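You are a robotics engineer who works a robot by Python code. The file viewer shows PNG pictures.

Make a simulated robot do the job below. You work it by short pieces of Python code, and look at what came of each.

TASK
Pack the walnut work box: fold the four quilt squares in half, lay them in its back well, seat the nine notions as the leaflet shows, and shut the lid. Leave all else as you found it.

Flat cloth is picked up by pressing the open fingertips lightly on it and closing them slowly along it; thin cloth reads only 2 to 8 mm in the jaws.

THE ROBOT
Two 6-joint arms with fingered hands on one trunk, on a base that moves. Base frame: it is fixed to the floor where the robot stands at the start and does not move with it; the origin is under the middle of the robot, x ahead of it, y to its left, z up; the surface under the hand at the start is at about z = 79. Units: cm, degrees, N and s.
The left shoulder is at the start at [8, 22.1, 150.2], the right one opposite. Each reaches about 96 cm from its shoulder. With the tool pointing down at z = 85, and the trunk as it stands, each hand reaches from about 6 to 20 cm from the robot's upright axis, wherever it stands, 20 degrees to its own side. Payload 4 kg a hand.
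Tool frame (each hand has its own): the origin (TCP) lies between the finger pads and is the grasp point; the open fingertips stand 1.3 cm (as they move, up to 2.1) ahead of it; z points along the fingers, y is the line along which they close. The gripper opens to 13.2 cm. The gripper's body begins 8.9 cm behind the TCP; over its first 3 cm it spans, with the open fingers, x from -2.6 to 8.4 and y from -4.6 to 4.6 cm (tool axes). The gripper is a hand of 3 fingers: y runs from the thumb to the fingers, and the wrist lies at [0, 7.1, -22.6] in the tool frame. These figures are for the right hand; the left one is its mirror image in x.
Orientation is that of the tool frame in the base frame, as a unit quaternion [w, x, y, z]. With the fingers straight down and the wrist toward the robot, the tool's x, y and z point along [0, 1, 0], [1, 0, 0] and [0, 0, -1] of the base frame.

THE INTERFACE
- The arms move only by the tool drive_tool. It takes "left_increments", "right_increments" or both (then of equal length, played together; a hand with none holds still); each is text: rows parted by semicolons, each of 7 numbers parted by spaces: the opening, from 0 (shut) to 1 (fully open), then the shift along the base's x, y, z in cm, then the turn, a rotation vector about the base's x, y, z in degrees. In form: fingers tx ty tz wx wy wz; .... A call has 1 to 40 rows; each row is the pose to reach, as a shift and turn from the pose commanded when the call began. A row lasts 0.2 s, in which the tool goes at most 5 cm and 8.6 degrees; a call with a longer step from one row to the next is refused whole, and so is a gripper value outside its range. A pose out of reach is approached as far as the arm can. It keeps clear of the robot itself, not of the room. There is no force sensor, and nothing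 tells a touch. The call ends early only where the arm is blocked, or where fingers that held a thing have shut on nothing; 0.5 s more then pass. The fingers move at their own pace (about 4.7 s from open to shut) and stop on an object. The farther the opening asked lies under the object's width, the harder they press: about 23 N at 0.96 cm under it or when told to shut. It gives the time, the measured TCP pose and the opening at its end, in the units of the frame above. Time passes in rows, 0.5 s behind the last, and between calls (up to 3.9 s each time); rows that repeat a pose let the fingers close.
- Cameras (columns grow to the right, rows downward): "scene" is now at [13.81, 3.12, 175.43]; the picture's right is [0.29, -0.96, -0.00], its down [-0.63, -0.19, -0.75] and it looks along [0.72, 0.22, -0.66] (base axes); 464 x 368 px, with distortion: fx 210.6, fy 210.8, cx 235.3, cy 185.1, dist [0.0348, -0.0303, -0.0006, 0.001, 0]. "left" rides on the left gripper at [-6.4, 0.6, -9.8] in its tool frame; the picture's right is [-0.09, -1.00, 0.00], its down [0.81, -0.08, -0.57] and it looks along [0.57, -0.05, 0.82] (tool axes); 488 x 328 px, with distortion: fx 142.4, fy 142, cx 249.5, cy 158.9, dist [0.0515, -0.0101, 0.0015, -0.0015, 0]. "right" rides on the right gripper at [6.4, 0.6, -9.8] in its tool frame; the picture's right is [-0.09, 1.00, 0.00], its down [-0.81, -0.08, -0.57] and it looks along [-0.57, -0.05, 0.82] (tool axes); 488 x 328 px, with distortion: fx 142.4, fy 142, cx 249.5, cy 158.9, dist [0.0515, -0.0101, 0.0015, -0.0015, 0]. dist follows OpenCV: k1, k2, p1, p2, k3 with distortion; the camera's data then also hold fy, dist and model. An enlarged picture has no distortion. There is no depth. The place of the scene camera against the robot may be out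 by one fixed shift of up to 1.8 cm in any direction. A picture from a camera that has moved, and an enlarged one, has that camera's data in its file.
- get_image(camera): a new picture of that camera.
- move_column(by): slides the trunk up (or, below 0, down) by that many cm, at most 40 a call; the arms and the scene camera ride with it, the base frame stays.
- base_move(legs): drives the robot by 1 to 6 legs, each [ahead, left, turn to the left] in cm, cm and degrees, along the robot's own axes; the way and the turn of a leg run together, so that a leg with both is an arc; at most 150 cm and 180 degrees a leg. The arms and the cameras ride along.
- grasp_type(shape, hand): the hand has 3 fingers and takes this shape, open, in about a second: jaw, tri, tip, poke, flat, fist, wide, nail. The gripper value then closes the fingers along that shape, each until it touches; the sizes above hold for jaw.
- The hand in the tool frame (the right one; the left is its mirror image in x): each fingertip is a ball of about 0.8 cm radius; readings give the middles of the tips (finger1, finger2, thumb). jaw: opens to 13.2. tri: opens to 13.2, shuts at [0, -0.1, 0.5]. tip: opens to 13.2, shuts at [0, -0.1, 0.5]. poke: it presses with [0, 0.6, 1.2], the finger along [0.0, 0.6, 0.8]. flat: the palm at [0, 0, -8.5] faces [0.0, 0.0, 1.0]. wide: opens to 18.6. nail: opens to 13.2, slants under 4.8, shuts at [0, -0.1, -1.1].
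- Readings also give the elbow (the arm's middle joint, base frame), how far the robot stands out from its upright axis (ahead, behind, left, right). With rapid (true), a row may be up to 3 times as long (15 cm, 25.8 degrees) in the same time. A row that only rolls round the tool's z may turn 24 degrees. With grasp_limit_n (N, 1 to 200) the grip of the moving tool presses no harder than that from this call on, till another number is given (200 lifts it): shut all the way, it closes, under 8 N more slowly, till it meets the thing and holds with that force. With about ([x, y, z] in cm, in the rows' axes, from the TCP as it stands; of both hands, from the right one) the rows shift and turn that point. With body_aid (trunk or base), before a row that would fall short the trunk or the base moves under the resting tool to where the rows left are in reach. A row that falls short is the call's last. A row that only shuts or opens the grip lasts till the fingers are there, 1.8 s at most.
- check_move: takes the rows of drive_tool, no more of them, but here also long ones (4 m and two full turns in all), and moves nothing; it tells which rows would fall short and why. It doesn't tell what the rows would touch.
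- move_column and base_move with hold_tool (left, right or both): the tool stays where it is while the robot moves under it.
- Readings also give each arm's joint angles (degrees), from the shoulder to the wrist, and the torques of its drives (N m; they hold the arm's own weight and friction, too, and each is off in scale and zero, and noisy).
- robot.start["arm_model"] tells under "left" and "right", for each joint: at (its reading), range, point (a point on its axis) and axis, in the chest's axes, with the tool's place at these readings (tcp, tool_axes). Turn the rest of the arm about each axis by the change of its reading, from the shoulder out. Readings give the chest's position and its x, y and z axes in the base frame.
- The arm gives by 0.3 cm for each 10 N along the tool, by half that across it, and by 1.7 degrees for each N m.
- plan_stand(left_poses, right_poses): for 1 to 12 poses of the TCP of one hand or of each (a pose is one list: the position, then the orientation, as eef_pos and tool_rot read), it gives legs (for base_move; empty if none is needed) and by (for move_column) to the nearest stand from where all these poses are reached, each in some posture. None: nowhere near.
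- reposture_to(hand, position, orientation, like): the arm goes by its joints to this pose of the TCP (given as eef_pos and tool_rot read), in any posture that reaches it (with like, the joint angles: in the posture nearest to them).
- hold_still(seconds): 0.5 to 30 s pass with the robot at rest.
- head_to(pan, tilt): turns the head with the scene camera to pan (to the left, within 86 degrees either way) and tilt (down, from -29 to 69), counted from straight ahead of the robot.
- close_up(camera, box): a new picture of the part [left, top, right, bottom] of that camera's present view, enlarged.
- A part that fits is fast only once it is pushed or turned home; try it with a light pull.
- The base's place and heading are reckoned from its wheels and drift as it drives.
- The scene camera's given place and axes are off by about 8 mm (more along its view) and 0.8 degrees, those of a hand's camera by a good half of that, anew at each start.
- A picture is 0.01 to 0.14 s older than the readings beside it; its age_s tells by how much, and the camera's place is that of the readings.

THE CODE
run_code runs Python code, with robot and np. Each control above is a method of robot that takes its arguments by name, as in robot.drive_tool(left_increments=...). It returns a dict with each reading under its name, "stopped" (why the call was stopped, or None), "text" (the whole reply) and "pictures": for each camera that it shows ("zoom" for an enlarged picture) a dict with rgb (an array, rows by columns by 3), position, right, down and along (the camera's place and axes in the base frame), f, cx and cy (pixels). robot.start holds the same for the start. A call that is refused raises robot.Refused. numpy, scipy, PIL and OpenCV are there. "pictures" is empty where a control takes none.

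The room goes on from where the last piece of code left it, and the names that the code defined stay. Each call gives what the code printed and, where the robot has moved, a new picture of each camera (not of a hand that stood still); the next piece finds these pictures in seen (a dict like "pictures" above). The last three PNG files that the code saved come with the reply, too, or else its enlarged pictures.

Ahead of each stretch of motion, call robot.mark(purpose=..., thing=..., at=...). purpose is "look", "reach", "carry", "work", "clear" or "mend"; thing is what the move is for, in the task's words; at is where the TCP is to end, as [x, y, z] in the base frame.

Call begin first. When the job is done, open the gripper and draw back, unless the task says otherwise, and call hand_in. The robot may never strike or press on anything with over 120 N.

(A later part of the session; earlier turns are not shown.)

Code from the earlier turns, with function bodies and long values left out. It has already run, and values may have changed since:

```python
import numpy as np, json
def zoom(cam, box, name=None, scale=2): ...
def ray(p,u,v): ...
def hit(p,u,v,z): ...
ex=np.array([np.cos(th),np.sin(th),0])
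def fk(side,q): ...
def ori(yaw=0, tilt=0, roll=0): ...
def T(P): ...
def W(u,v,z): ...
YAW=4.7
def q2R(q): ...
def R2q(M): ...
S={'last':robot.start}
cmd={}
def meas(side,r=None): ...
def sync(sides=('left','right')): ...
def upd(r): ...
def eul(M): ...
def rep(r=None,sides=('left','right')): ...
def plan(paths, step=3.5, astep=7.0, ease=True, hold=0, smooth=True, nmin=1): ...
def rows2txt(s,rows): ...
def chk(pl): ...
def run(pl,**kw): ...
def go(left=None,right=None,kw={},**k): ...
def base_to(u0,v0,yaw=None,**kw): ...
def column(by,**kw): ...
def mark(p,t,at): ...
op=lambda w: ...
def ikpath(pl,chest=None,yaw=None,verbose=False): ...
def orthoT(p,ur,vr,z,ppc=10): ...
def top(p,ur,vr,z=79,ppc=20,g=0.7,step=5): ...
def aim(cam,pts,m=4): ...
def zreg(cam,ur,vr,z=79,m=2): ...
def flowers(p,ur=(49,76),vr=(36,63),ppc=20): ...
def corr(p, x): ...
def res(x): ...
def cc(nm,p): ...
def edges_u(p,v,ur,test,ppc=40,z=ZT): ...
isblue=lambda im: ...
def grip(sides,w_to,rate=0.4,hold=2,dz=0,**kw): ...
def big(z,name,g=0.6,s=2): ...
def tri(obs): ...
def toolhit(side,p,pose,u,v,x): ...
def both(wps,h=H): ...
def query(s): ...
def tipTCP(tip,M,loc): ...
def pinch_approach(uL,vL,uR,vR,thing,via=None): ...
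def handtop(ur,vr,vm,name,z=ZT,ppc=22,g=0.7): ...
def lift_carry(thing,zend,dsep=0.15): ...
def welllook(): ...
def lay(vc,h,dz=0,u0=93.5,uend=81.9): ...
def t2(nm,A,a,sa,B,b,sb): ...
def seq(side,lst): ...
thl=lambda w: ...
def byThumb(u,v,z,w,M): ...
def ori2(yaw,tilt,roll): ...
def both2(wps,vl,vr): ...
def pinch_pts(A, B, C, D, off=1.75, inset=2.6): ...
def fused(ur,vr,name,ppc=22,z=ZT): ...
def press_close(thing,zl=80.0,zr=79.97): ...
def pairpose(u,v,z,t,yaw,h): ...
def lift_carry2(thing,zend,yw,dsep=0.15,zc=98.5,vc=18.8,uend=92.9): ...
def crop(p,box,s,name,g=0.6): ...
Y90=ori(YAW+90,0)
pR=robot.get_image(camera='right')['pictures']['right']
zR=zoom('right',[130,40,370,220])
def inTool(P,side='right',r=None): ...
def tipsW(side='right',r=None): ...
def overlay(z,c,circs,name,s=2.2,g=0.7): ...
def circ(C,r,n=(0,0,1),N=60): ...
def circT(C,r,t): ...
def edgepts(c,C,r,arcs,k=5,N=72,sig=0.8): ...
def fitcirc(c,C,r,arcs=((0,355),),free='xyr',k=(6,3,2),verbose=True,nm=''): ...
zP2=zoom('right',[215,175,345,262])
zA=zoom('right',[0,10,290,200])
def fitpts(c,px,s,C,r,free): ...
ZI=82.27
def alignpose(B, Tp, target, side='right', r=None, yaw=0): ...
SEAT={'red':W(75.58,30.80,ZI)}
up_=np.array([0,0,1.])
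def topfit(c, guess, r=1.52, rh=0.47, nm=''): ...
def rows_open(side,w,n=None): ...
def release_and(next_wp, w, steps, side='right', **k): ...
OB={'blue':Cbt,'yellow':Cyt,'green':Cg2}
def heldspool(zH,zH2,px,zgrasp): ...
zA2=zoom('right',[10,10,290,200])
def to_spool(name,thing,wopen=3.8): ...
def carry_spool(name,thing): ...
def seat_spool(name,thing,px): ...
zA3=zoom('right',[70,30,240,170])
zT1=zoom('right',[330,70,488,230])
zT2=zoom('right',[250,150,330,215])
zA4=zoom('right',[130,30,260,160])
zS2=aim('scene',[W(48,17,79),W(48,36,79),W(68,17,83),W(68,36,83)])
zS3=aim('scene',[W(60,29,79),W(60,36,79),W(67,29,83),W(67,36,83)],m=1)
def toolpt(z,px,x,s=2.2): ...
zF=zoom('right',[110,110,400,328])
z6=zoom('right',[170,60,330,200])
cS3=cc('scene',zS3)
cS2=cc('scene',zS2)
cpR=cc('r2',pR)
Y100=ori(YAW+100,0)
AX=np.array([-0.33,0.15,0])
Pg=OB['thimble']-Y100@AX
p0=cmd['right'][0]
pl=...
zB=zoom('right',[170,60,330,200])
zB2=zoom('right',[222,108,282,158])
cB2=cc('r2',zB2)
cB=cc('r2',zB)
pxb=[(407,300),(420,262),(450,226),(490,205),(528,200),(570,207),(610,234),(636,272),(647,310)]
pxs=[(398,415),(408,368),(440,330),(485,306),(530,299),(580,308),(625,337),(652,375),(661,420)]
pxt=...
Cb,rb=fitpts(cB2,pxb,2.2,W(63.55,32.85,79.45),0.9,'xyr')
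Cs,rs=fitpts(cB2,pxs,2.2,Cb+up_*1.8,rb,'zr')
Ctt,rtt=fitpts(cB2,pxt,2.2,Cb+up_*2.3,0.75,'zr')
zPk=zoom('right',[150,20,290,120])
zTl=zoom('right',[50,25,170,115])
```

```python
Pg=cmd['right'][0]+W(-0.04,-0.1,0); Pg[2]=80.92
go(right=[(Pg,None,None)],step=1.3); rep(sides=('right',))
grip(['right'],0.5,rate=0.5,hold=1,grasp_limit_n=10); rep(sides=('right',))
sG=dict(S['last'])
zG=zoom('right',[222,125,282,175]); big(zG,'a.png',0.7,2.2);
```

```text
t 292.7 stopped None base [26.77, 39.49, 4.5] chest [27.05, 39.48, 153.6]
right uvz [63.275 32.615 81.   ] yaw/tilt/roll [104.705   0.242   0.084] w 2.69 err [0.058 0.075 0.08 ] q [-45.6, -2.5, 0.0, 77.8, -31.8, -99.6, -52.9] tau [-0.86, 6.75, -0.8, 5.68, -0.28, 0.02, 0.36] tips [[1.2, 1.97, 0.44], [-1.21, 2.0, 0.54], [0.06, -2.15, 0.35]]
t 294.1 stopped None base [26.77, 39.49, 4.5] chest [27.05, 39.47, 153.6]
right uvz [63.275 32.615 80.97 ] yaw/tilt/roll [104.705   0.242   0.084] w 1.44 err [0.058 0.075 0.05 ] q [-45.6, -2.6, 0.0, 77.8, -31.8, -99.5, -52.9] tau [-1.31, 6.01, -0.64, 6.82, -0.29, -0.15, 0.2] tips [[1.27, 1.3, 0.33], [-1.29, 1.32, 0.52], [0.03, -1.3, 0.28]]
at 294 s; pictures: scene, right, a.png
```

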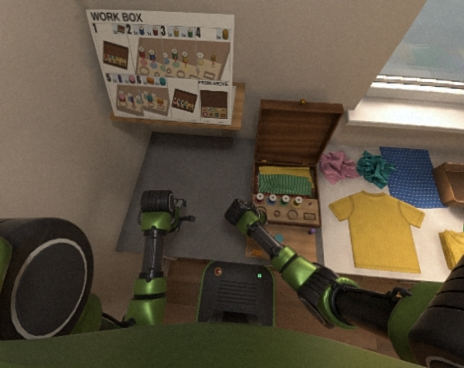

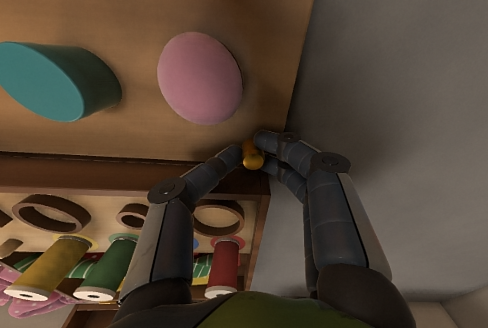

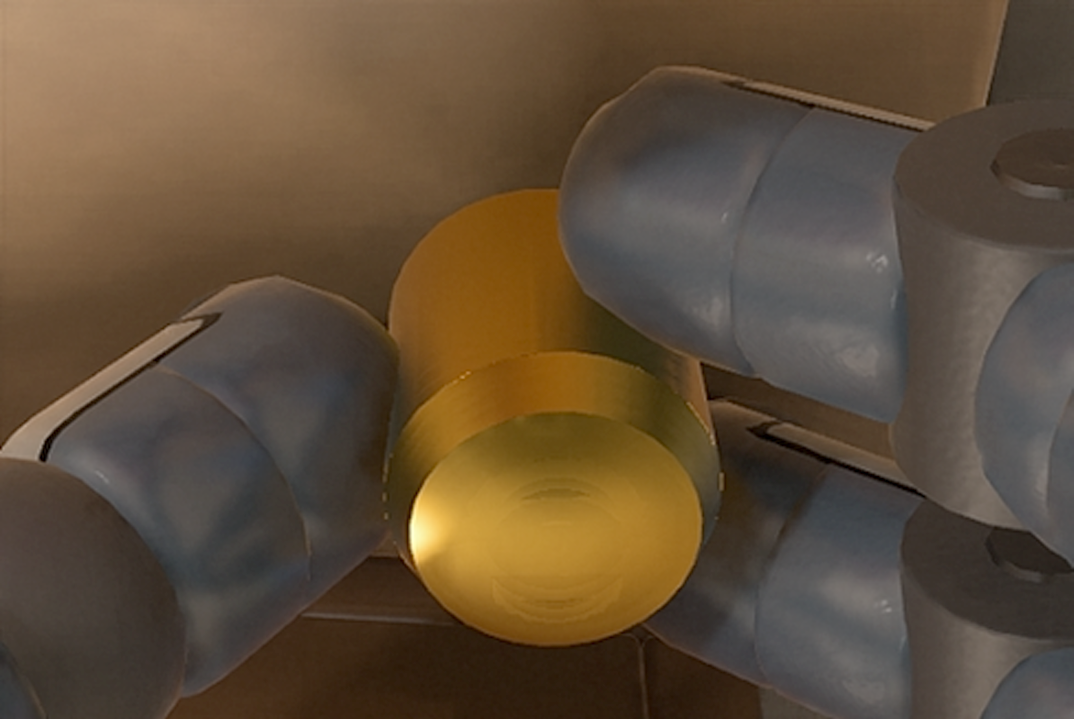

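```python
SEAT['thimble']=W(75.73,7.81,ZI)
zPk2=zoom('right',[140,20,270,135]); zTl2=zoom('right',[0,30,135,135])
p0=cmd['right'][0]; Ph=SEAT['thimble']+W(-0.36,-0.3,0); Ph[2]=86.1
mark('carry','thimble',Ph-up_*2.5)
pl=plan({'right':[(p0+up_*3.2,None,None),(p0+W(0.3,-1.0,5.8),None,None),(W(68,17,88),Y90,None),(Ph+W(-2.2,0.8,1.2),None,None),(Ph,None,None)]},step=[1.8,2.2,4,3.5,1.5])
print(chk(pl)); run(pl); rep(sides=('right',))
zH=zoom('right',[170,60,330,200]); big(zH,'a.png',0.7,2.2)
zH2=zoom('right',[222,120,282,175]); big(zH2,'b.png',0.7,2.2);
```

```text
every row is in reach
right fingertips at the last pose, as now bent (base frame): [[73.2, 14.9, 85.8], [75.6, 15.1, 85.7], [74.6, 12.4, 85.8]]
t 297.2 stopped None base [26.77, 39.49, 4.5] chest [27.11, 39.4, 153.6]
right uvz [75.478  7.501 86.14 ] yaw/tilt/roll [94.7    0.344 -0.014] w 1.41 err [ 0.109 -0.     0.04 ] q [0.8, -0.2, 0.0, 84.3, -39.9, -84.9, -86.8] tau [-1.41, 8.83, 0.19, 7.01, -0.58, 0.12, 0.3] tips [[1.25, 1.22, 0.37], [-1.29, 1.32, 0.52], [0.03, -1.27, 0.19]]
at 297 s; pictures: scene, right, a.png, b.png
```

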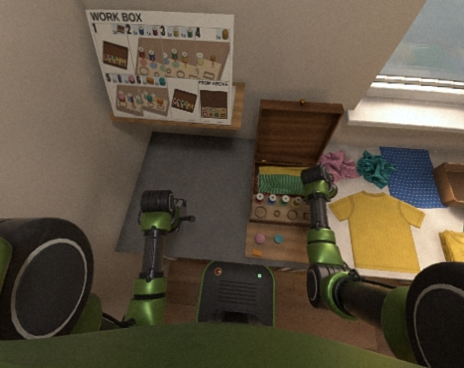

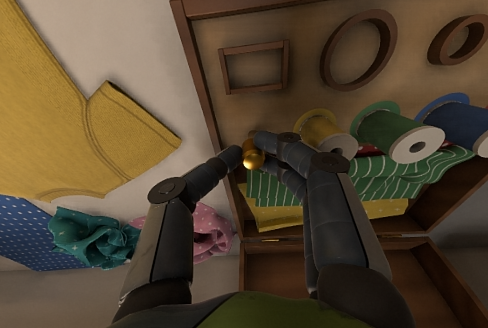

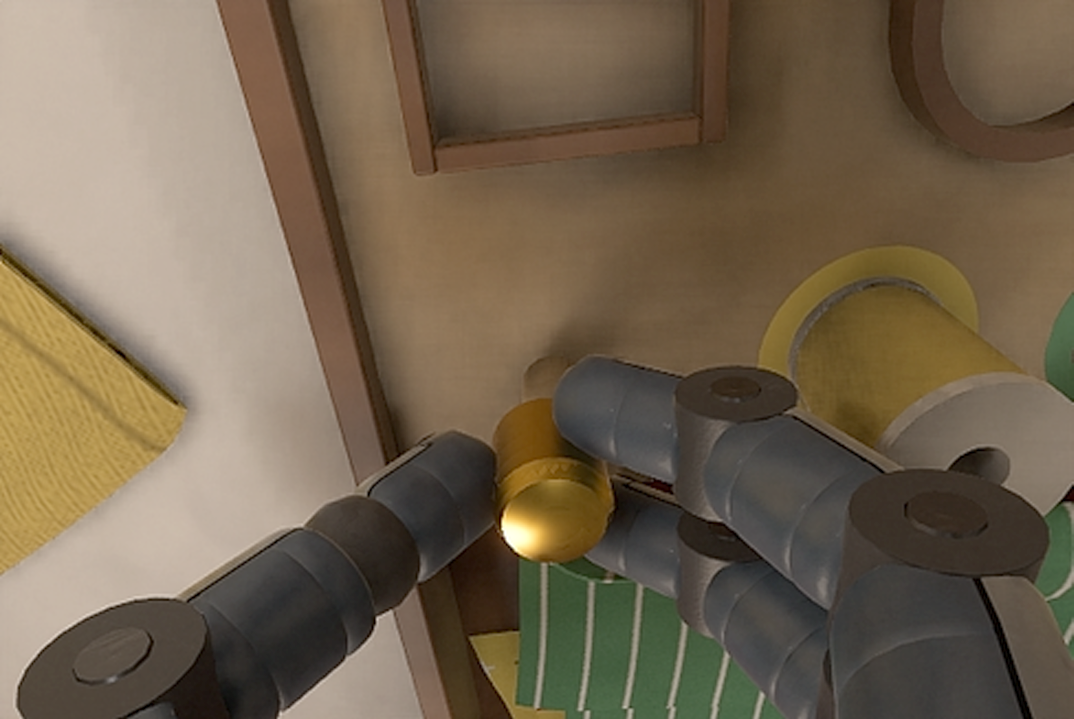

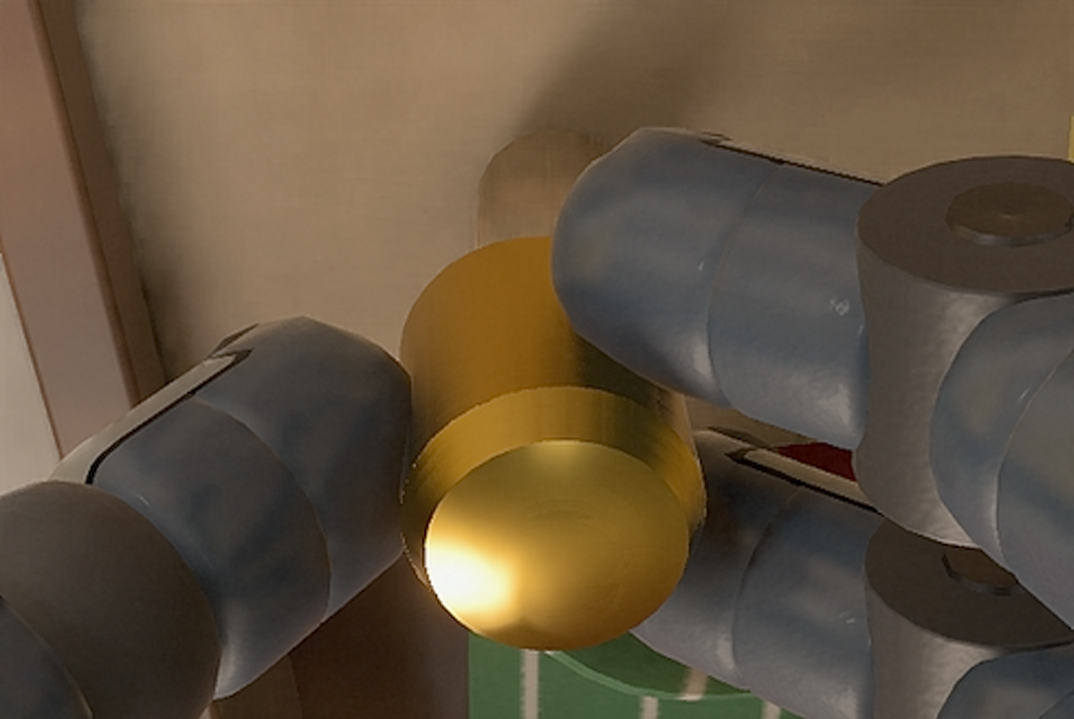

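```python
cH2=cc('r2',zH2); dz=meas('right')[0][2]-meas('right',sG)[0][2]
p,M=meas('right'); g=p+M@np.array([-0.33,0.25,0]); 
pxb=[(400,355),(405,322),(425,285),(460,255),(500,240),(545,236)]
pxs=[(402,505),(414,463),(450,423),(500,395),(560,386),(620,397),(670,428),(697,466),(706,510)]
pxt=[(425,548),(437,505),(475,465),(520,445),(565,440),(620,452),(665,485),(689,540),(675,590),(630,630),(555,650),(490,637),(440,598)]
g[2]=81.70+dz; Ct,rt=fitpts(cH2,pxt,2.2,g,0.8,'xyr'); Ct,rt=fitpts(cH2,pxt,2.2,g,0.8,'xyz')
zt=Ct[2]
g[2]=zt-0.37; Cs,_=fitpts(cH2,pxs,2.2,g,0.95,'xyr')
g[2]=zt-2.25; Cb,_=fitpts(cH2,pxb,2.2,g,0.95,'xy')
print(inTool(Ct),inTool(Cs),inTool(Cb))
Cp,rp=fitpts(cH2,[(478,200),(484,172),(505,146),(545,130),(590,135),(610,147)],2.2,SEAT['thimble'],0.6,'xyr')
Cp,rp=fitpts(cH2,[(478,200),(484,172),(505,146),(545,130),(590,135),(610,147)],2.2,SEAT['thimble'],0.6,'xy')
fitcirc(cc('r2',zH),SEAT['yellow'],2.1,arcs=((130,280),),nm='yellow disc');
zRc=zoom('right',[200,20,310,110]); big(zRc,'a.png',0.7,2.2); sRc=dict(S['last'])
```

```text
[75.753  7.726 86.87 ] 0.792 res [ 0.004 -0.003 -0.006 -0.003 -0.     0.001 -0.001  0.01   0.005 -0.01  -0.006 -0.     0.011]
[75.822  7.723 86.776] 0.8 res [ 0.004 -0.003 -0.006 -0.003 -0.001  0.001 -0.001  0.01   0.005 -0.011 -0.007 -0.001  0.011]
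[75.833  7.716 86.406] 0.954 res [ 0.002  0.003 -0.009  0.     0.001  0.003  0.001 -0.001 -0.002]
[75.769  7.623 84.526] 0.95 res [-0.    -0.002  0.     0.004 -0.002 -0.001]
[-0.344  0.226 -0.635] [-0.355  0.217 -0.265] [-0.291  0.113  1.615]
[75.678  7.844 82.27 ] 0.631 res [-0.003  0.003  0.003 -0.005  0.     0.002]
[75.639  7.832 82.27 ] 0.6 res [ 0.013  0.005 -0.004 -0.013  0.004  0.016]
yellow disc uvz [75.603 13.991 82.27 ] r 2.093 med res 0.001 n 30
at 297 s; pictures: a.png
```

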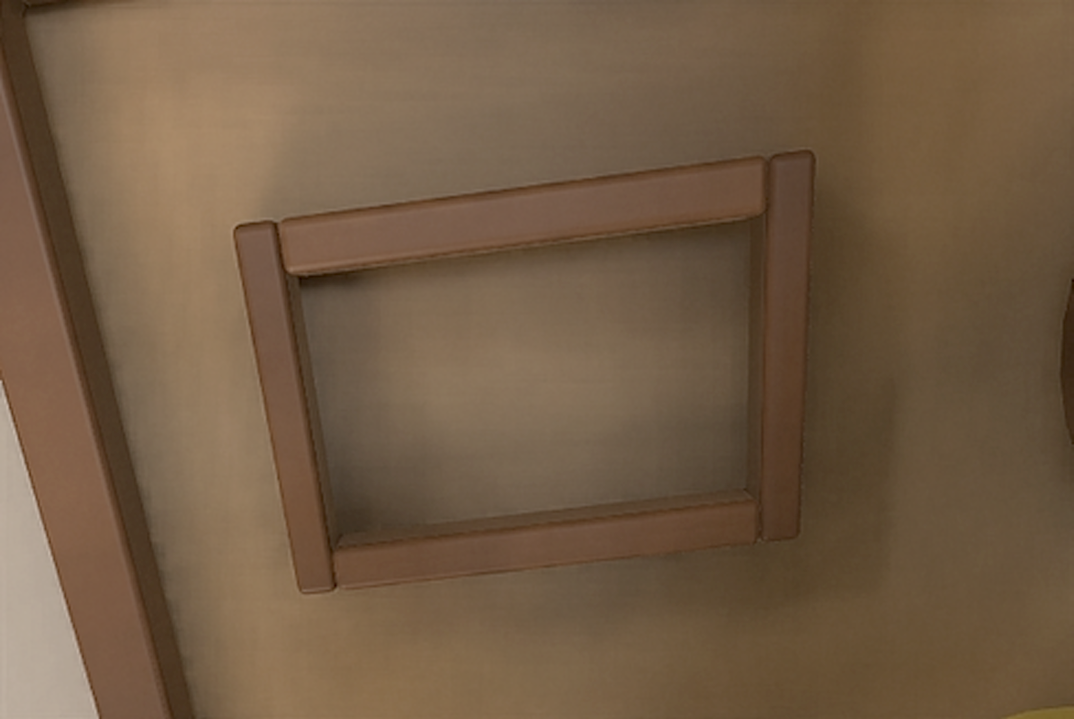

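```python
SEAT['thimble']=W(75.69,7.835,ZI)
Cb=W(75.74,7.625,84.57); Ct=W(75.78,7.725,86.82)
Ps,Ms=alignpose(Cb,Ct,SEAT['thimble']); print(T(Ps-cmd['right'][0]),eul(Ms))
mark('carry','thimble',Ps-up_*0.35)
pl=plan({'right':[(Ps+up_*1.85,Ms,None),(Ps+up_*1.0,None,None),(Ps+up_*0.1,None,None),(Ps-up_*0.38,None,None)]},step=[0.55,0.45,0.9,0.5],smooth=False,ease=False)
run(pl); rep(sides=('right',))
z6=zoom('right',[170,60,330,200]); big(z6,'a.png',0.7,2.2)
z7=zoom('right',[222,120,282,175]); big(z7,'b.png',0.7,2.2);
```

```text
lean deg 2.74
[-0.078  0.141 -2.312] [94.677  2.545 -1.017]
t 298.9 stopped None base [26.76, 39.49, 4.5] chest [27.01, 39.45, 153.61]
right uvz [75.399  7.638 83.71 ] yaw/tilt/roll [94.793  2.714 -0.917] w 1.44 err [ 0.108 -0.004  0.302] q [2.2, 0.1, 0.0, 80.2, -37.9, -80.2, -85.2] tau [-0.86, 6.86, -1.11, 6.12, 0.11, 0.56, 0.33] tips [[1.27, 1.29, 0.4], [-1.15, 1.4, 0.45], [0.01, -1.24, 0.16]]
at 299 s; pictures: scene, right, a.png, b.png
```

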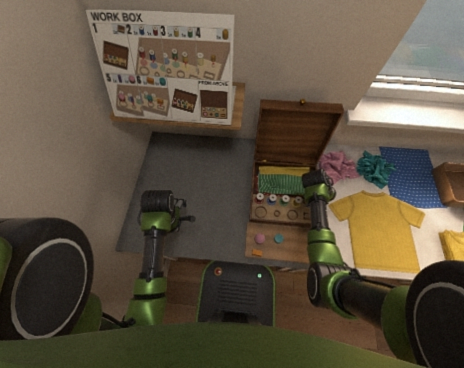

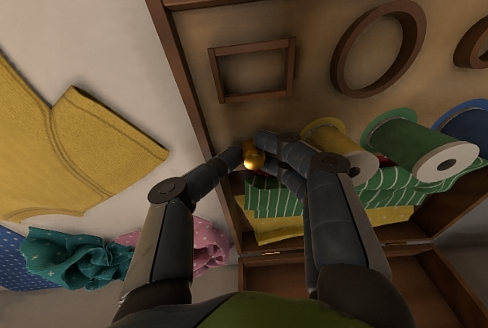

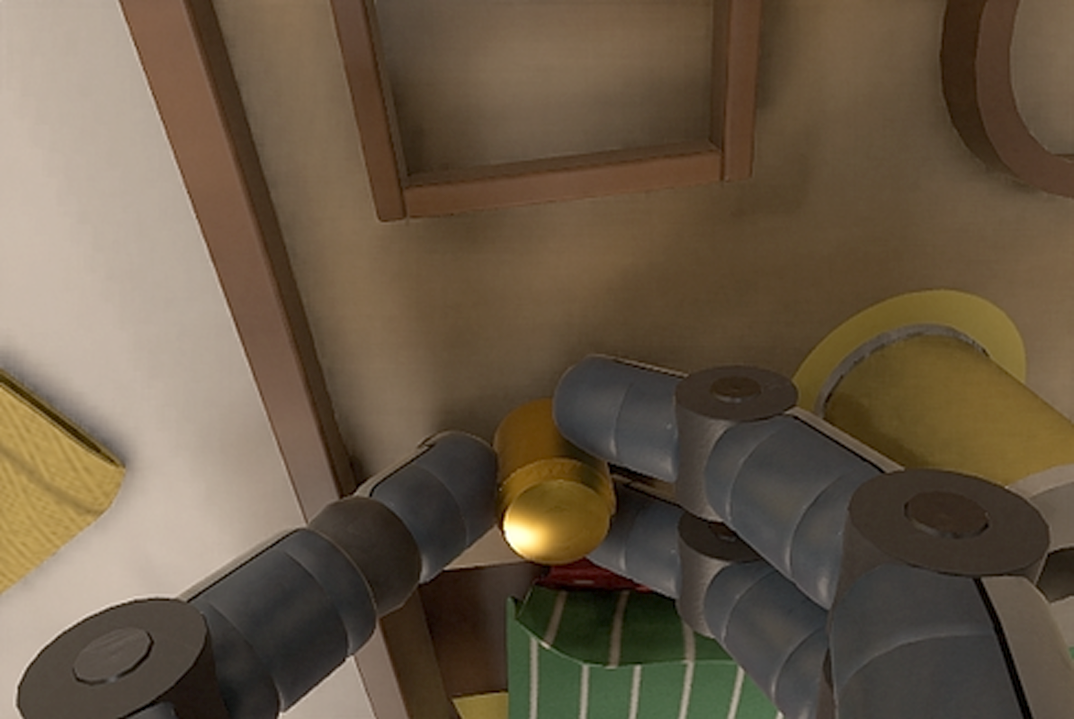

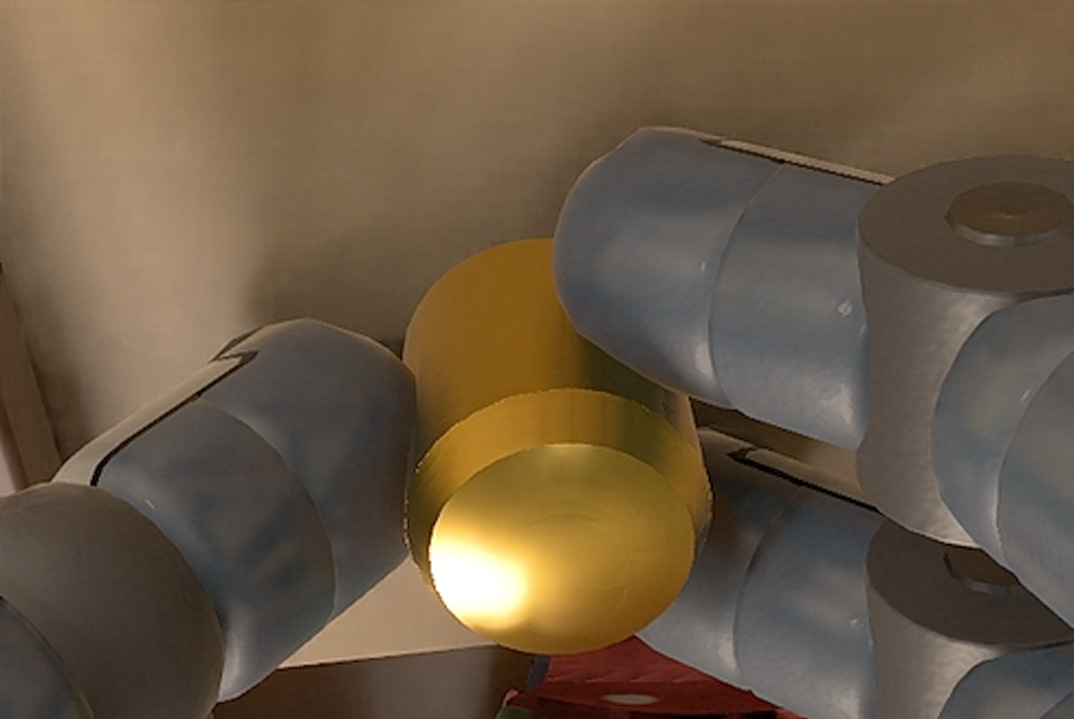

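```python
big(zPk2,'a.png',0.6,2.2); big(zTl2,'b.png',0.6,2.2)
crop(pR,[400,50,488,150],9,'c.png',0.6)
Xpu=t2('purple top',cc('r2',zR),(515,529),2.2,cc('r2',zP2),(245,215),2.2)
fitcirc(cc('r2',zP2),Xpu,0.55,nm='purple top face');
```

```text
purple top [63.065  7.848 84.619] 0.0
purple top face uvz [63.081  7.839 84.619] r 0.586 med res 0.002 n 71
at 299 s; pictures: a.png, b.png, c.png
```

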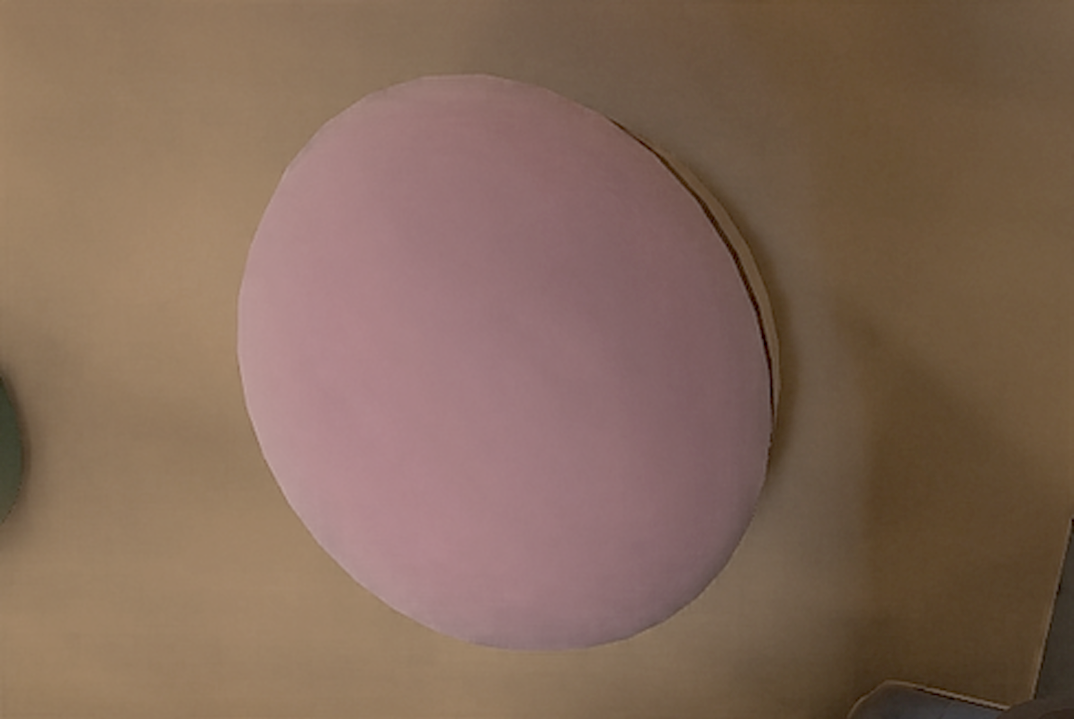

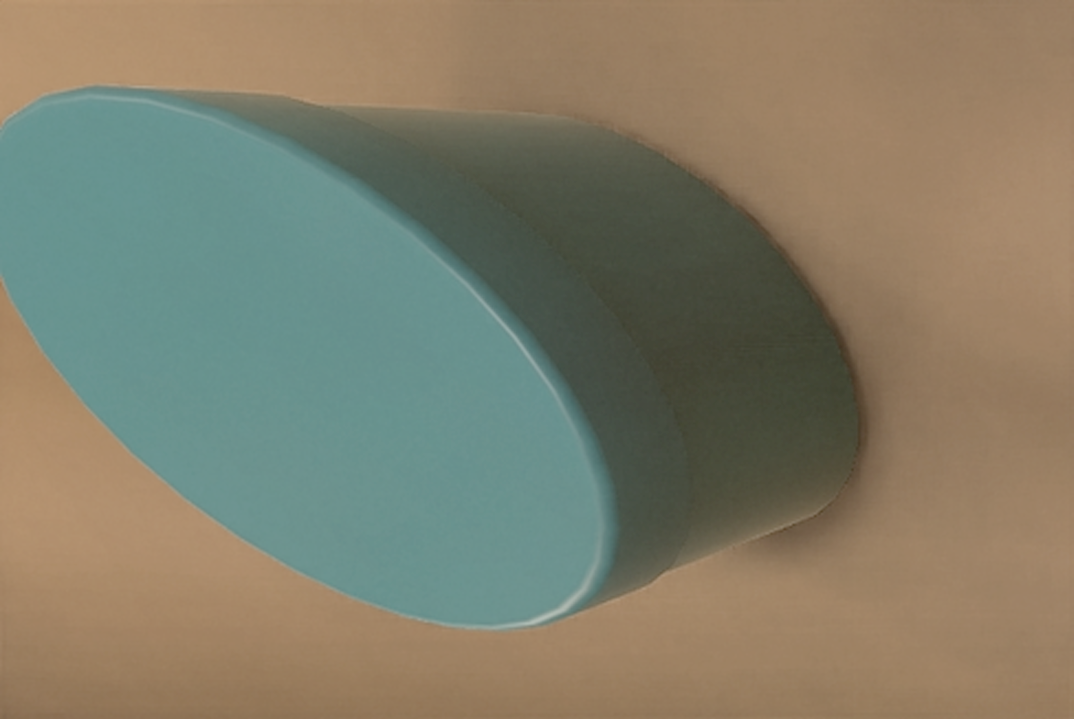

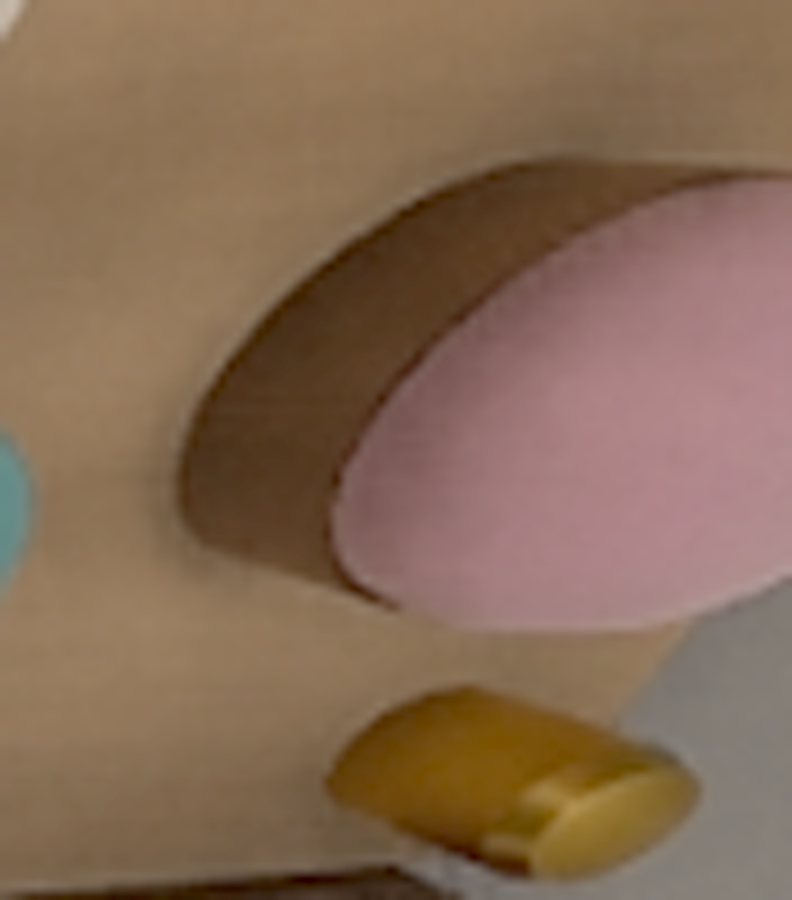

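```python
def cp(pts): return [(400*9+a,50*9+b) for a,b in pts]
cK=cc('r2',zPk); cK2=cc('r2',zPk2)
ZB=79.48
b1=cp([(195,540),(178,495),(190,420),(250,330),(340,250),(440,190),(520,162),(570,157)])
Cb,rb=fitpts(cpR,b1,9,W(58.1,29.8,ZB),2.15,'xyr')
t1=cp([(390,607),(340,570),(329,520),(345,455),(410,360),(500,280),(600,215),(700,177),(780,170)])
fitpts(cpR,t1,9,Cb+up_*1.6,rb,'z'); fitpts(cpR,t1,9,Cb+up_*1.6,rb,'zr')
# outlines from above
o2=[(238,330),(250,240),(290,165),(350,105),(420,77),(490,76),(560,95),(640,140),(705,212),(750,292),(773,380),(768,460),(745,535),(700,595),(630,638),(545,652),(460,640),(380,600),(310,530),(255,430)]
o1=[(280,350),(290,275),(320,210),(375,163),(435,139),(490,140),(545,158),(610,195),(660,255),(695,335),(706,410),(695,485),(665,550),(615,592),(560,615),(505,620),(440,606),(375,565),(320,500),(290,420)]
for z in (81.0,81.5,82.0):
    fitpts(cK2,o2,2.2,W(58.1,29.8,z),2.15,'xyr') if 0 else None
import io,contextlib
def q(*a):
    with contextlib.redirect_stdout(io.StringIO()): return fitpts(*a)
for z in (81.0,81.4,81.8,82.2):
    A_,ra=q(cK2,o2,2.2,W(58.1,29.8,z),2.15,'xyr'); B_,rb2=q(cK,o1,2.2,W(58.1,29.8,z),2.15,'xyr'); print(z,T(A_),round(ra,3),T(B_),round(rb2,3))
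Ctl,rtl=fitcirc(cc('r2',zTl),W(59.03,21.58,82.33),1.83,nm='teal top',k=(10,5,2))
Ctl2,_=fitcirc(cc('r2',zTl2),W(59.03,21.58,82.33),1.83,nm='teal top low',k=(14,8,4,2))
fitpts(cc('r2',zTl),[(620,194),(700,222),(770,285),(822,365),(845,450),(838,505),(805,545)],2.2,W(59.03,21.58,ZB),1.8,'xyr')
fitpts(cc('r2',zTl2),[(570,116),(660,152),(750,217),(820,305),(857,400),(854,470),(820,515)],2.2,W(59.03,21.58,ZB),1.8,'xyr')
fitpts(cc('r2',zTl2),[(290,97),(420,150),(540,235),(635,340),(685,440),(690,510),(660,578)],2.2,W(59.03,21.58,81.4),1.83,'zr');
```

```text
[58.237 29.564 79.48 ] 2.181 res [ 0.008 -0.024  0.015  0.017 -0.013 -0.012  0.002  0.008]
[58.237 29.564 81.184] 2.181 res [ 0.014 -0.048 -0.053 -0.011  0.026  0.014  0.034  0.022  0.018]
[58.237 29.564 81.19 ] 2.187 res [ 0.008 -0.051 -0.054 -0.01   0.027  0.015  0.033  0.019  0.012]
81.0 [58.561 29.25  81.   ] 2.479 [58.489 29.382 81.   ] 2.371
81.4 [58.492 29.364 81.4  ] 2.378 [58.442 29.462 81.4  ] 2.302
81.8 [58.423 29.477 81.8  ] 2.277 [58.395 29.542 81.8  ] 2.233
82.2 [58.354 29.591 82.2  ] 2.175 [58.349 29.622 82.2  ] 2.163
teal top uvz [59.133 21.491 82.33 ] r 1.813 med res 0.006 n 71
teal top low uvz [59.131 21.453 82.33 ] r 1.818 med res 0.005 n 63
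[59.147 21.507 79.48 ] 1.833 res [-0.016  0.029 -0.004 -0.016 -0.003  0.014 -0.004]
[59.114 21.532 79.48 ] 1.816 res [-0.002 -0.008  0.014  0.003 -0.01  -0.004  0.007]
[59.03  21.58  81.643] 1.832 res [-0.06  -0.064 -0.031  0.012  0.036  0.028  0.08 ]
at 299 s; pictures: none, as the robot has not moved
```

```python
for nm,z_,g,r in (('big',zA,W(69.8,30.0,83.15),2.66),('small',zA2,W(69.85,22.6,83.15),1.38),('small',zA,W(69.85,22.6,83.15),1.38),('mid',zA4,W(69.85,15.85,83.15),2.33),('mid',zA3,W(69.85,15.85,83.15),2.33)):
    fitcirc(cc('r2',z_),g,r,k=(8,4,2),nm=nm)
mark('clear','thimble',cmd['right'][0]+up_*2.5)
grip(['right'],2.1,rate=2,hold=0,grasp_limit_n=200); rep(sides=('right',))
OB['pink']=W(58.33,29.6,82.2)
Pg=OB['pink']+W(-0.36,-0.12,0); Pg[2]=82.0
mark('reach','pincushion',Pg)
p0=cmd['right'][0]
pl=plan({'right':[(p0+up_*2.4,None,None),(p0+W(-2.2,0.3,4.2),Y90,None),(W(66,17,88.5),None,op(5.3)),(Pg+W(0.8,-1.2,5.0),None,None),(Pg+up_*2.8,None,None),(Pg,None,None)]},step=[1.5,2.5,4,3.5,2,1.4])
print(chk(pl)); run(pl); rep(sides=('right',))
zB=zoom('right',[170,60,330,200]); big(zB,'a.png',0.7,2.2);
```

```text
big uvz [69.799 29.752 83.15 ] r 2.69 med res 0.002 n 71
small uvz [69.829 22.544 83.15 ] r 1.393 med res 0.001 n 71
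small uvz [69.82  22.971 83.15 ] r 1.366 med res 0.019 n 71
mid uvz [69.853 15.759 83.15 ] r 2.292 med res 0.001 n 71
mid uvz [69.861 15.781 83.15 ] r 2.291 med res 0.006 n 71
t 300.2 stopped None base [26.77, 39.49, 4.6] chest [27.04, 39.46, 153.6]
right uvz [75.443  7.684 83.65 ] yaw/tilt/roll [94.791  2.943 -0.926] w 2.21 err [0.148 0.046 0.242] q [2.2, 0.1, 0.0, 80.1, -37.7, -80.1, -85.2] tau [-0.47, 7.01, -0.82, 5.36, -0.29, 0.15, 0.28] tips [[1.18, 1.6, 0.39], [-1.15, 1.63, 0.36], [-0.02, -1.4, 0.12]]
every row is in reach
right fingertips at the last pose, as now bent (base frame): [[54.1, 35.7, 81.7], [56.5, 36.0, 81.7], [55.5, 32.8, 81.9]]
t 303.5 stopped None base [26.77, 39.49, 4.5] chest [27.03, 39.45, 153.6]
right uvz [58.035 29.534 82.09 ] yaw/tilt/roll [94.701  0.348  0.1  ] w 5.34 err [0.06  0.059 0.09 ] q [-47.1, -10.6, 0.0, 87.7, -26.9, -106.6, -43.8] tau [-0.1, 4.85, -0.22, 6.53, -0.21, -0.26, 0.15] tips [[1.19, 3.57, 0.49], [-1.2, 3.41, 0.48], [-0.06, -3.56, 0.39]]
at 304 s; pictures: scene, right, a.png
```

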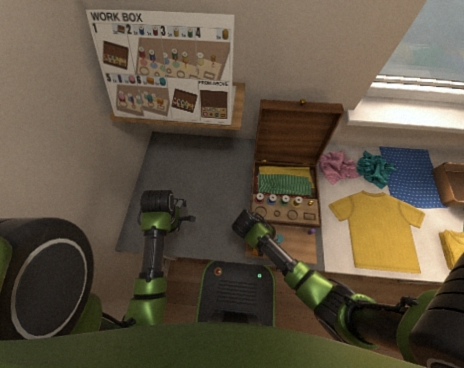

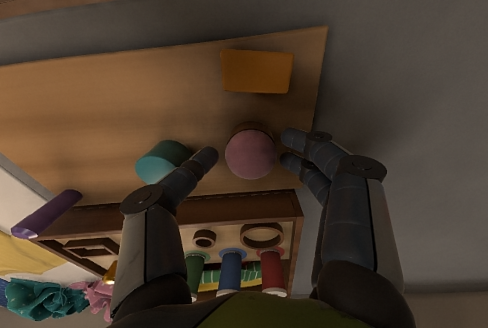

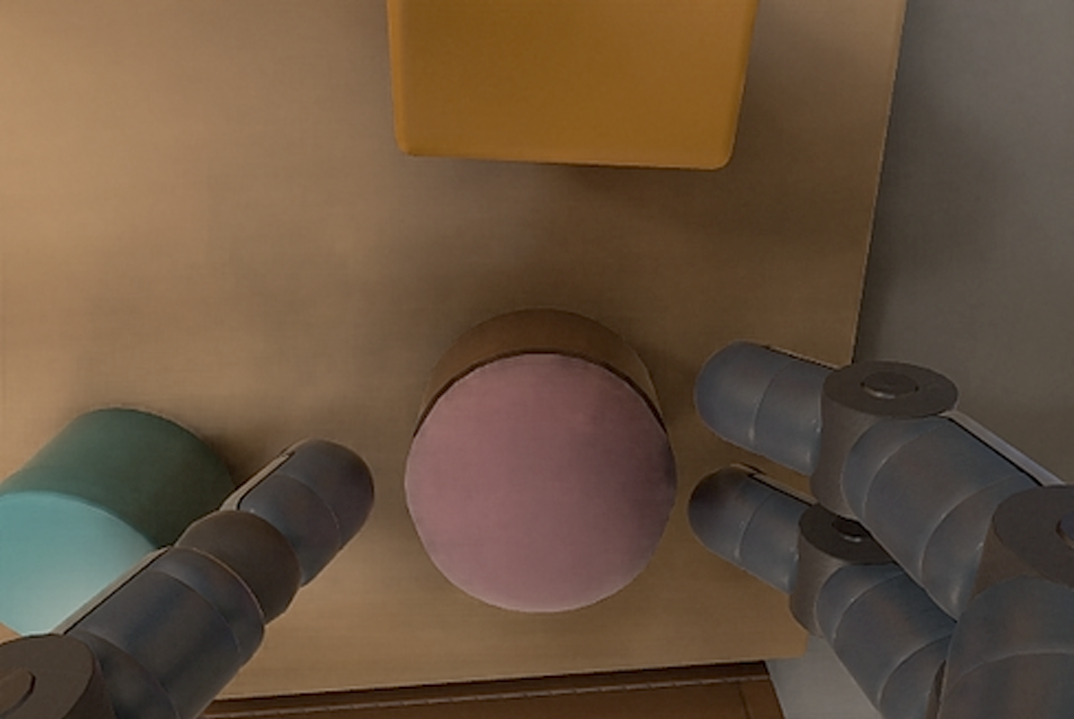

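```python
zTh=zoom('right',[70,225,150,300]); big(zTh,'a.png',0.6,2.2)
zS4=aim('scene',[W(60,2,79),W(60,22,79),W(82,2,86),W(82,22,86)]); big(zS4,'b.png',0.7,2.2)
zO1=zoom('right',[200,30,320,110]); big(zO1,'c.png',0.6,2.2)
cB=cc('r2',zB)
Cb,rb=fitcirc(cB,W(58.3,29.6,ZB),2.15,arcs=((110,250),),nm='pink base',k=(8,4,2)); print(inTool(Cb))
```

```text
pink base uvz [58.315 29.556 79.48 ] r 2.177 med res 0.008 n 28
[-0.284  0.006  2.61 ]
at 304 s; pictures: a.png, b.png, c.png
```

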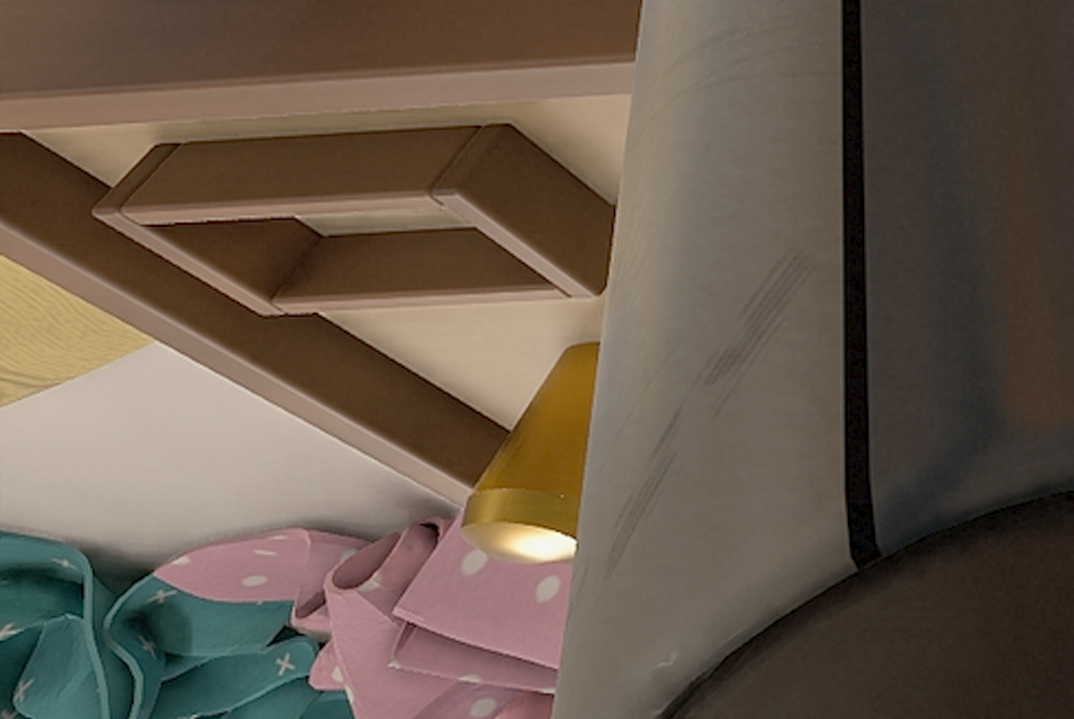

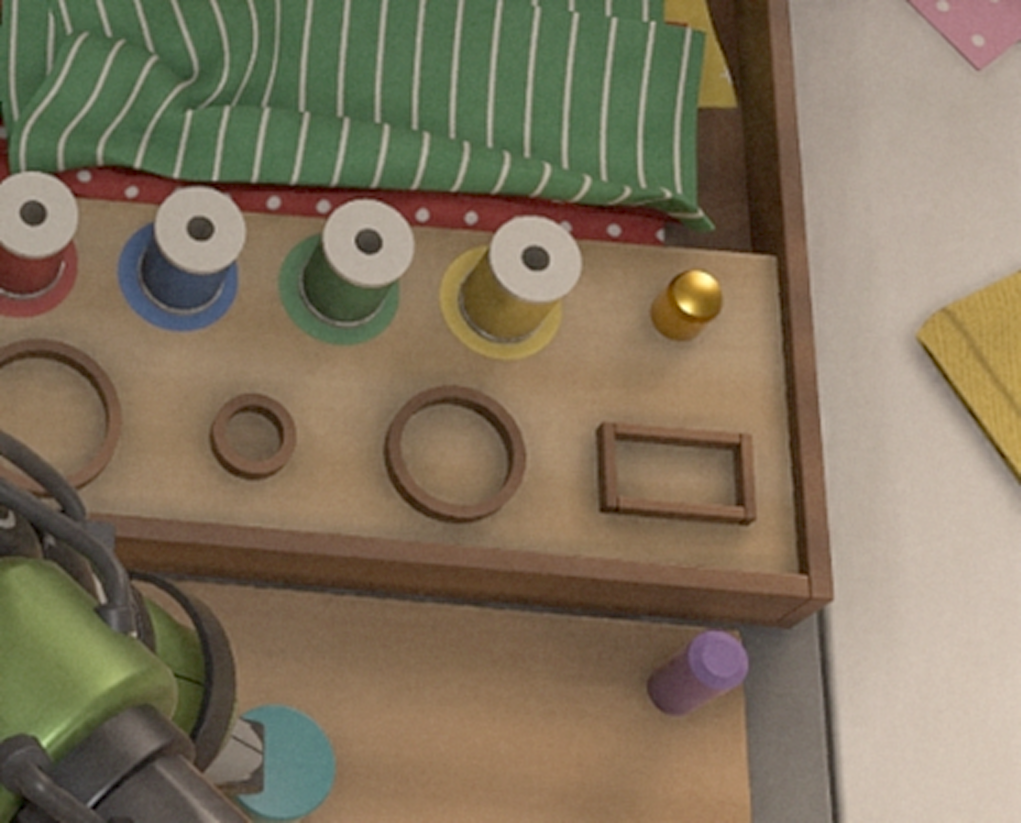

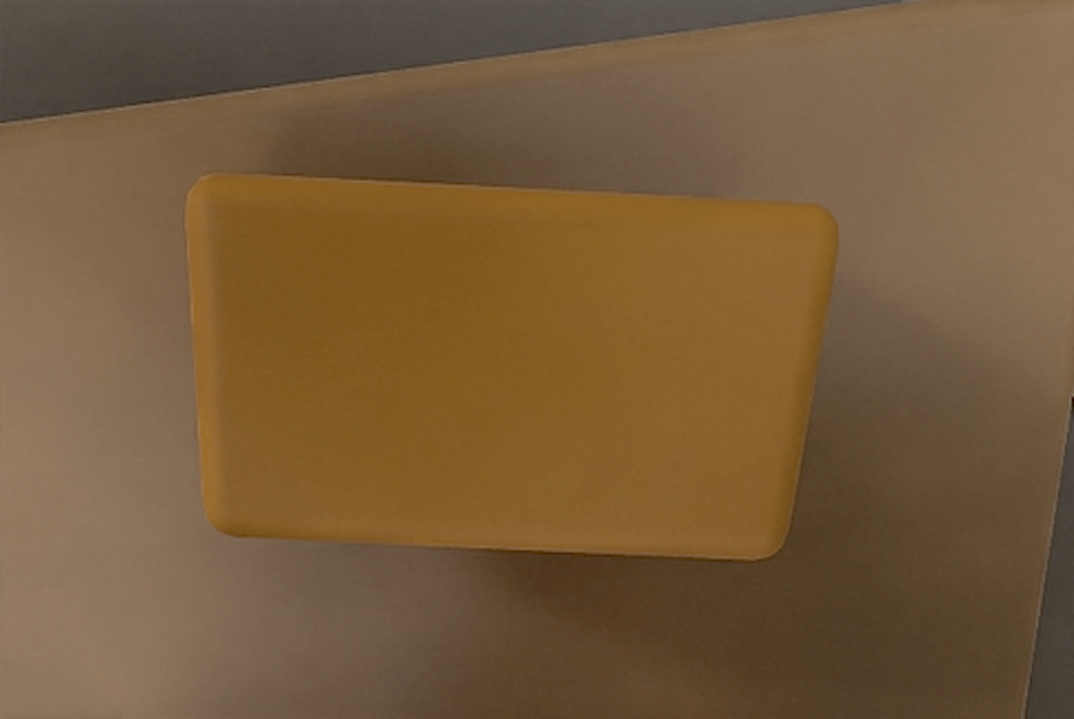

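```python
cTh=cc('r2',zTh); c0=SEAT['thimble'].copy(); c0[2]=82.25
FR=[t2('frame corner',cc('r2',zRc),a,2.2,cc('r2',zP2),b,2.2) for a,b in (((238,229),(165,381)),((812,153),(510,361)),((798,537),(511,469)),((300,590),(196,488)))]
overlay(zTh,cTh,[(circ(c0,0.95),(0,255,0)),(circ(c0+up_*1.88,0.95),(0,255,0)),(circ(c0+up_*2.25,0.8),(0,255,0)),(np.array(FR),(0,255,255))],'a.png',g=0.6)
grip(['right'],3.0,rate=0.5,hold=1); rep(sides=('right',)); sG=dict(S['last'])
zG=zoom('right',[205,105,295,190]); big(zG,'b.png',0.6,2.2);
```

```text
frame corner [68.446  5.964 83.072] 0.04
frame corner [68.4   10.872 83.094] 0.05
frame corner [71.349 10.918 83.048] 0.05
frame corner [71.351  5.977 83.092] 0.06
t 305.3 stopped None base [26.77, 39.49, 4.5] chest [27.04, 39.45, 153.6]
right uvz [58.045 29.533 82.09 ] yaw/tilt/roll [94.701  0.348  0.1  ] w 3.81 err [0.07  0.059 0.09 ] q [-47.1, -10.7, 0.0, 87.8, -26.9, -106.5, -43.8] tau [-0.71, 4.42, -0.37, 6.55, -0.29, -0.43, 0.18] tips [[1.09, 2.7, 0.43], [-1.16, 2.72, 0.42], [-0.03, -2.53, 0.33]]
at 305 s; pictures: scene, right, a.png, b.png
```

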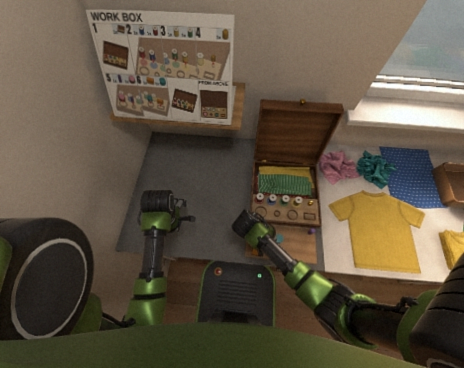

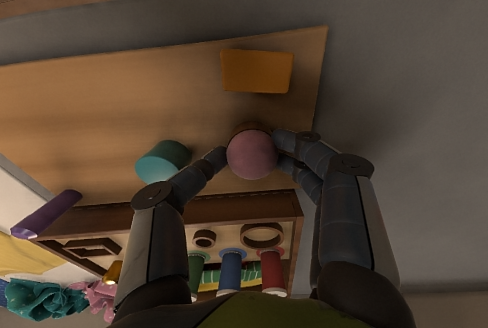

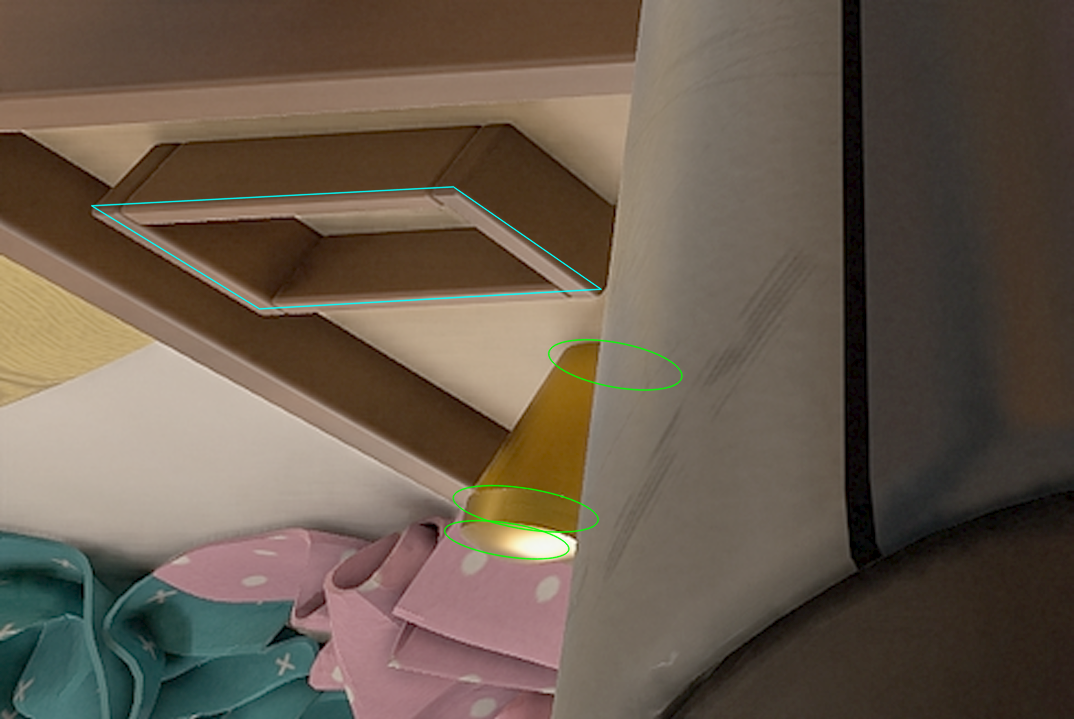

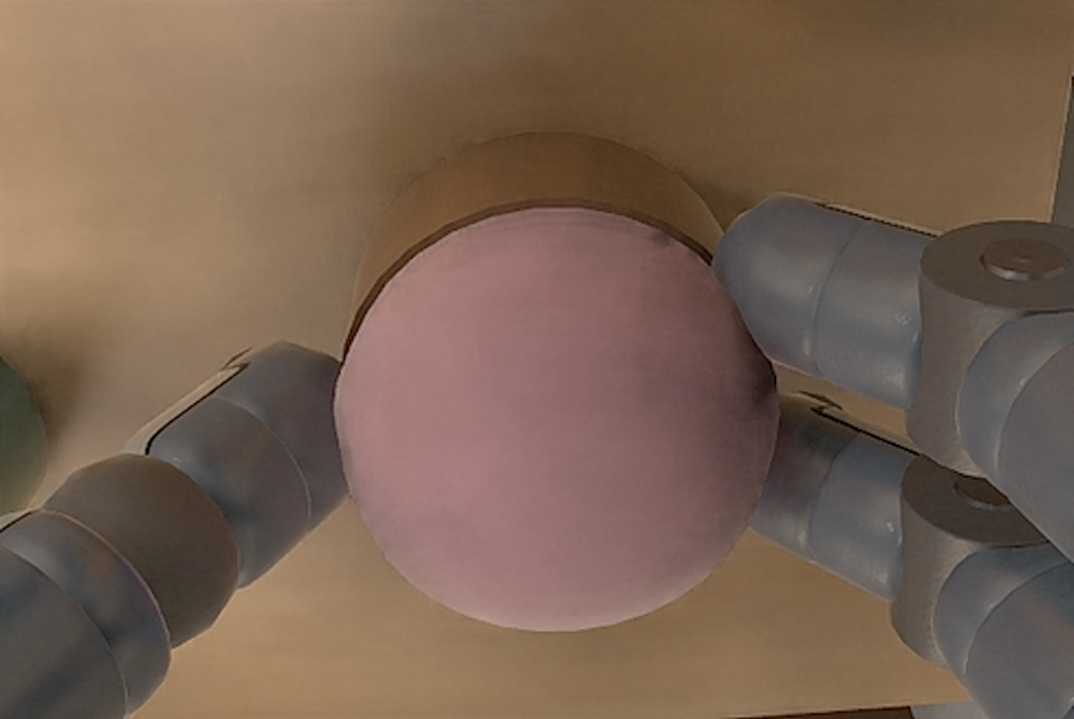

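```python
cG=cc('r2',zG)
Cb0,rb0=fitcirc(cG,W(58.3,29.7,ZB),2.17,arcs=((115,240),),nm='pink base',k=(10,5,2)); print(inTool(Cb0))
SEAT['pink']=W(69.80,29.75,82.25)
p0=cmd['right'][0]; Ph=p0+(SEAT['pink']-Cb0)+up_*1.6+W(-0.03,0,0)
mark('carry','pincushion',Ph-up_*1.9)
pl=plan({'right':[(p0+up_*2.6+ex*0.1,None,None),(p0+W(2.2,0,5.3),None,None),(Ph+W(-2.0,0,1.1),None,None),(Ph,None,None)]},step=[1.8,2.4,3,1.4])
run(pl); rep(sides=('right',))
zH=zoom('right',[170,60,330,200]); big(zH,'a.png',0.7,2.2)
zH2=zoom('right',[205,105,295,190]); big(zH2,'b.png',0.6,2.2);
```

```text
pink base uvz [58.384 29.592 79.48 ] r 2.238 med res 0.006 n 25
[-0.343  0.043  2.61 ]
t 307.3 stopped None base [26.77, 39.49, 4.5] chest [27.1, 39.48, 153.6]
right uvz [69.44 29.73 86.45] yaw/tilt/roll [94.701  0.358  0.329] w 3.78 err [0.076 0.099 0.08 ] q [-34.6, 0.9, 0.0, 83.5, -33.2, -106.8, -58.9] tau [0.09, 9.03, -0.96, 6.89, -0.46, -0.11, 0.27] tips [[1.27, 2.59, 0.45], [-1.16, 2.72, 0.42], [-0.03, -2.53, 0.33]]
at 307 s; pictures: scene, right, a.png, b.png
```

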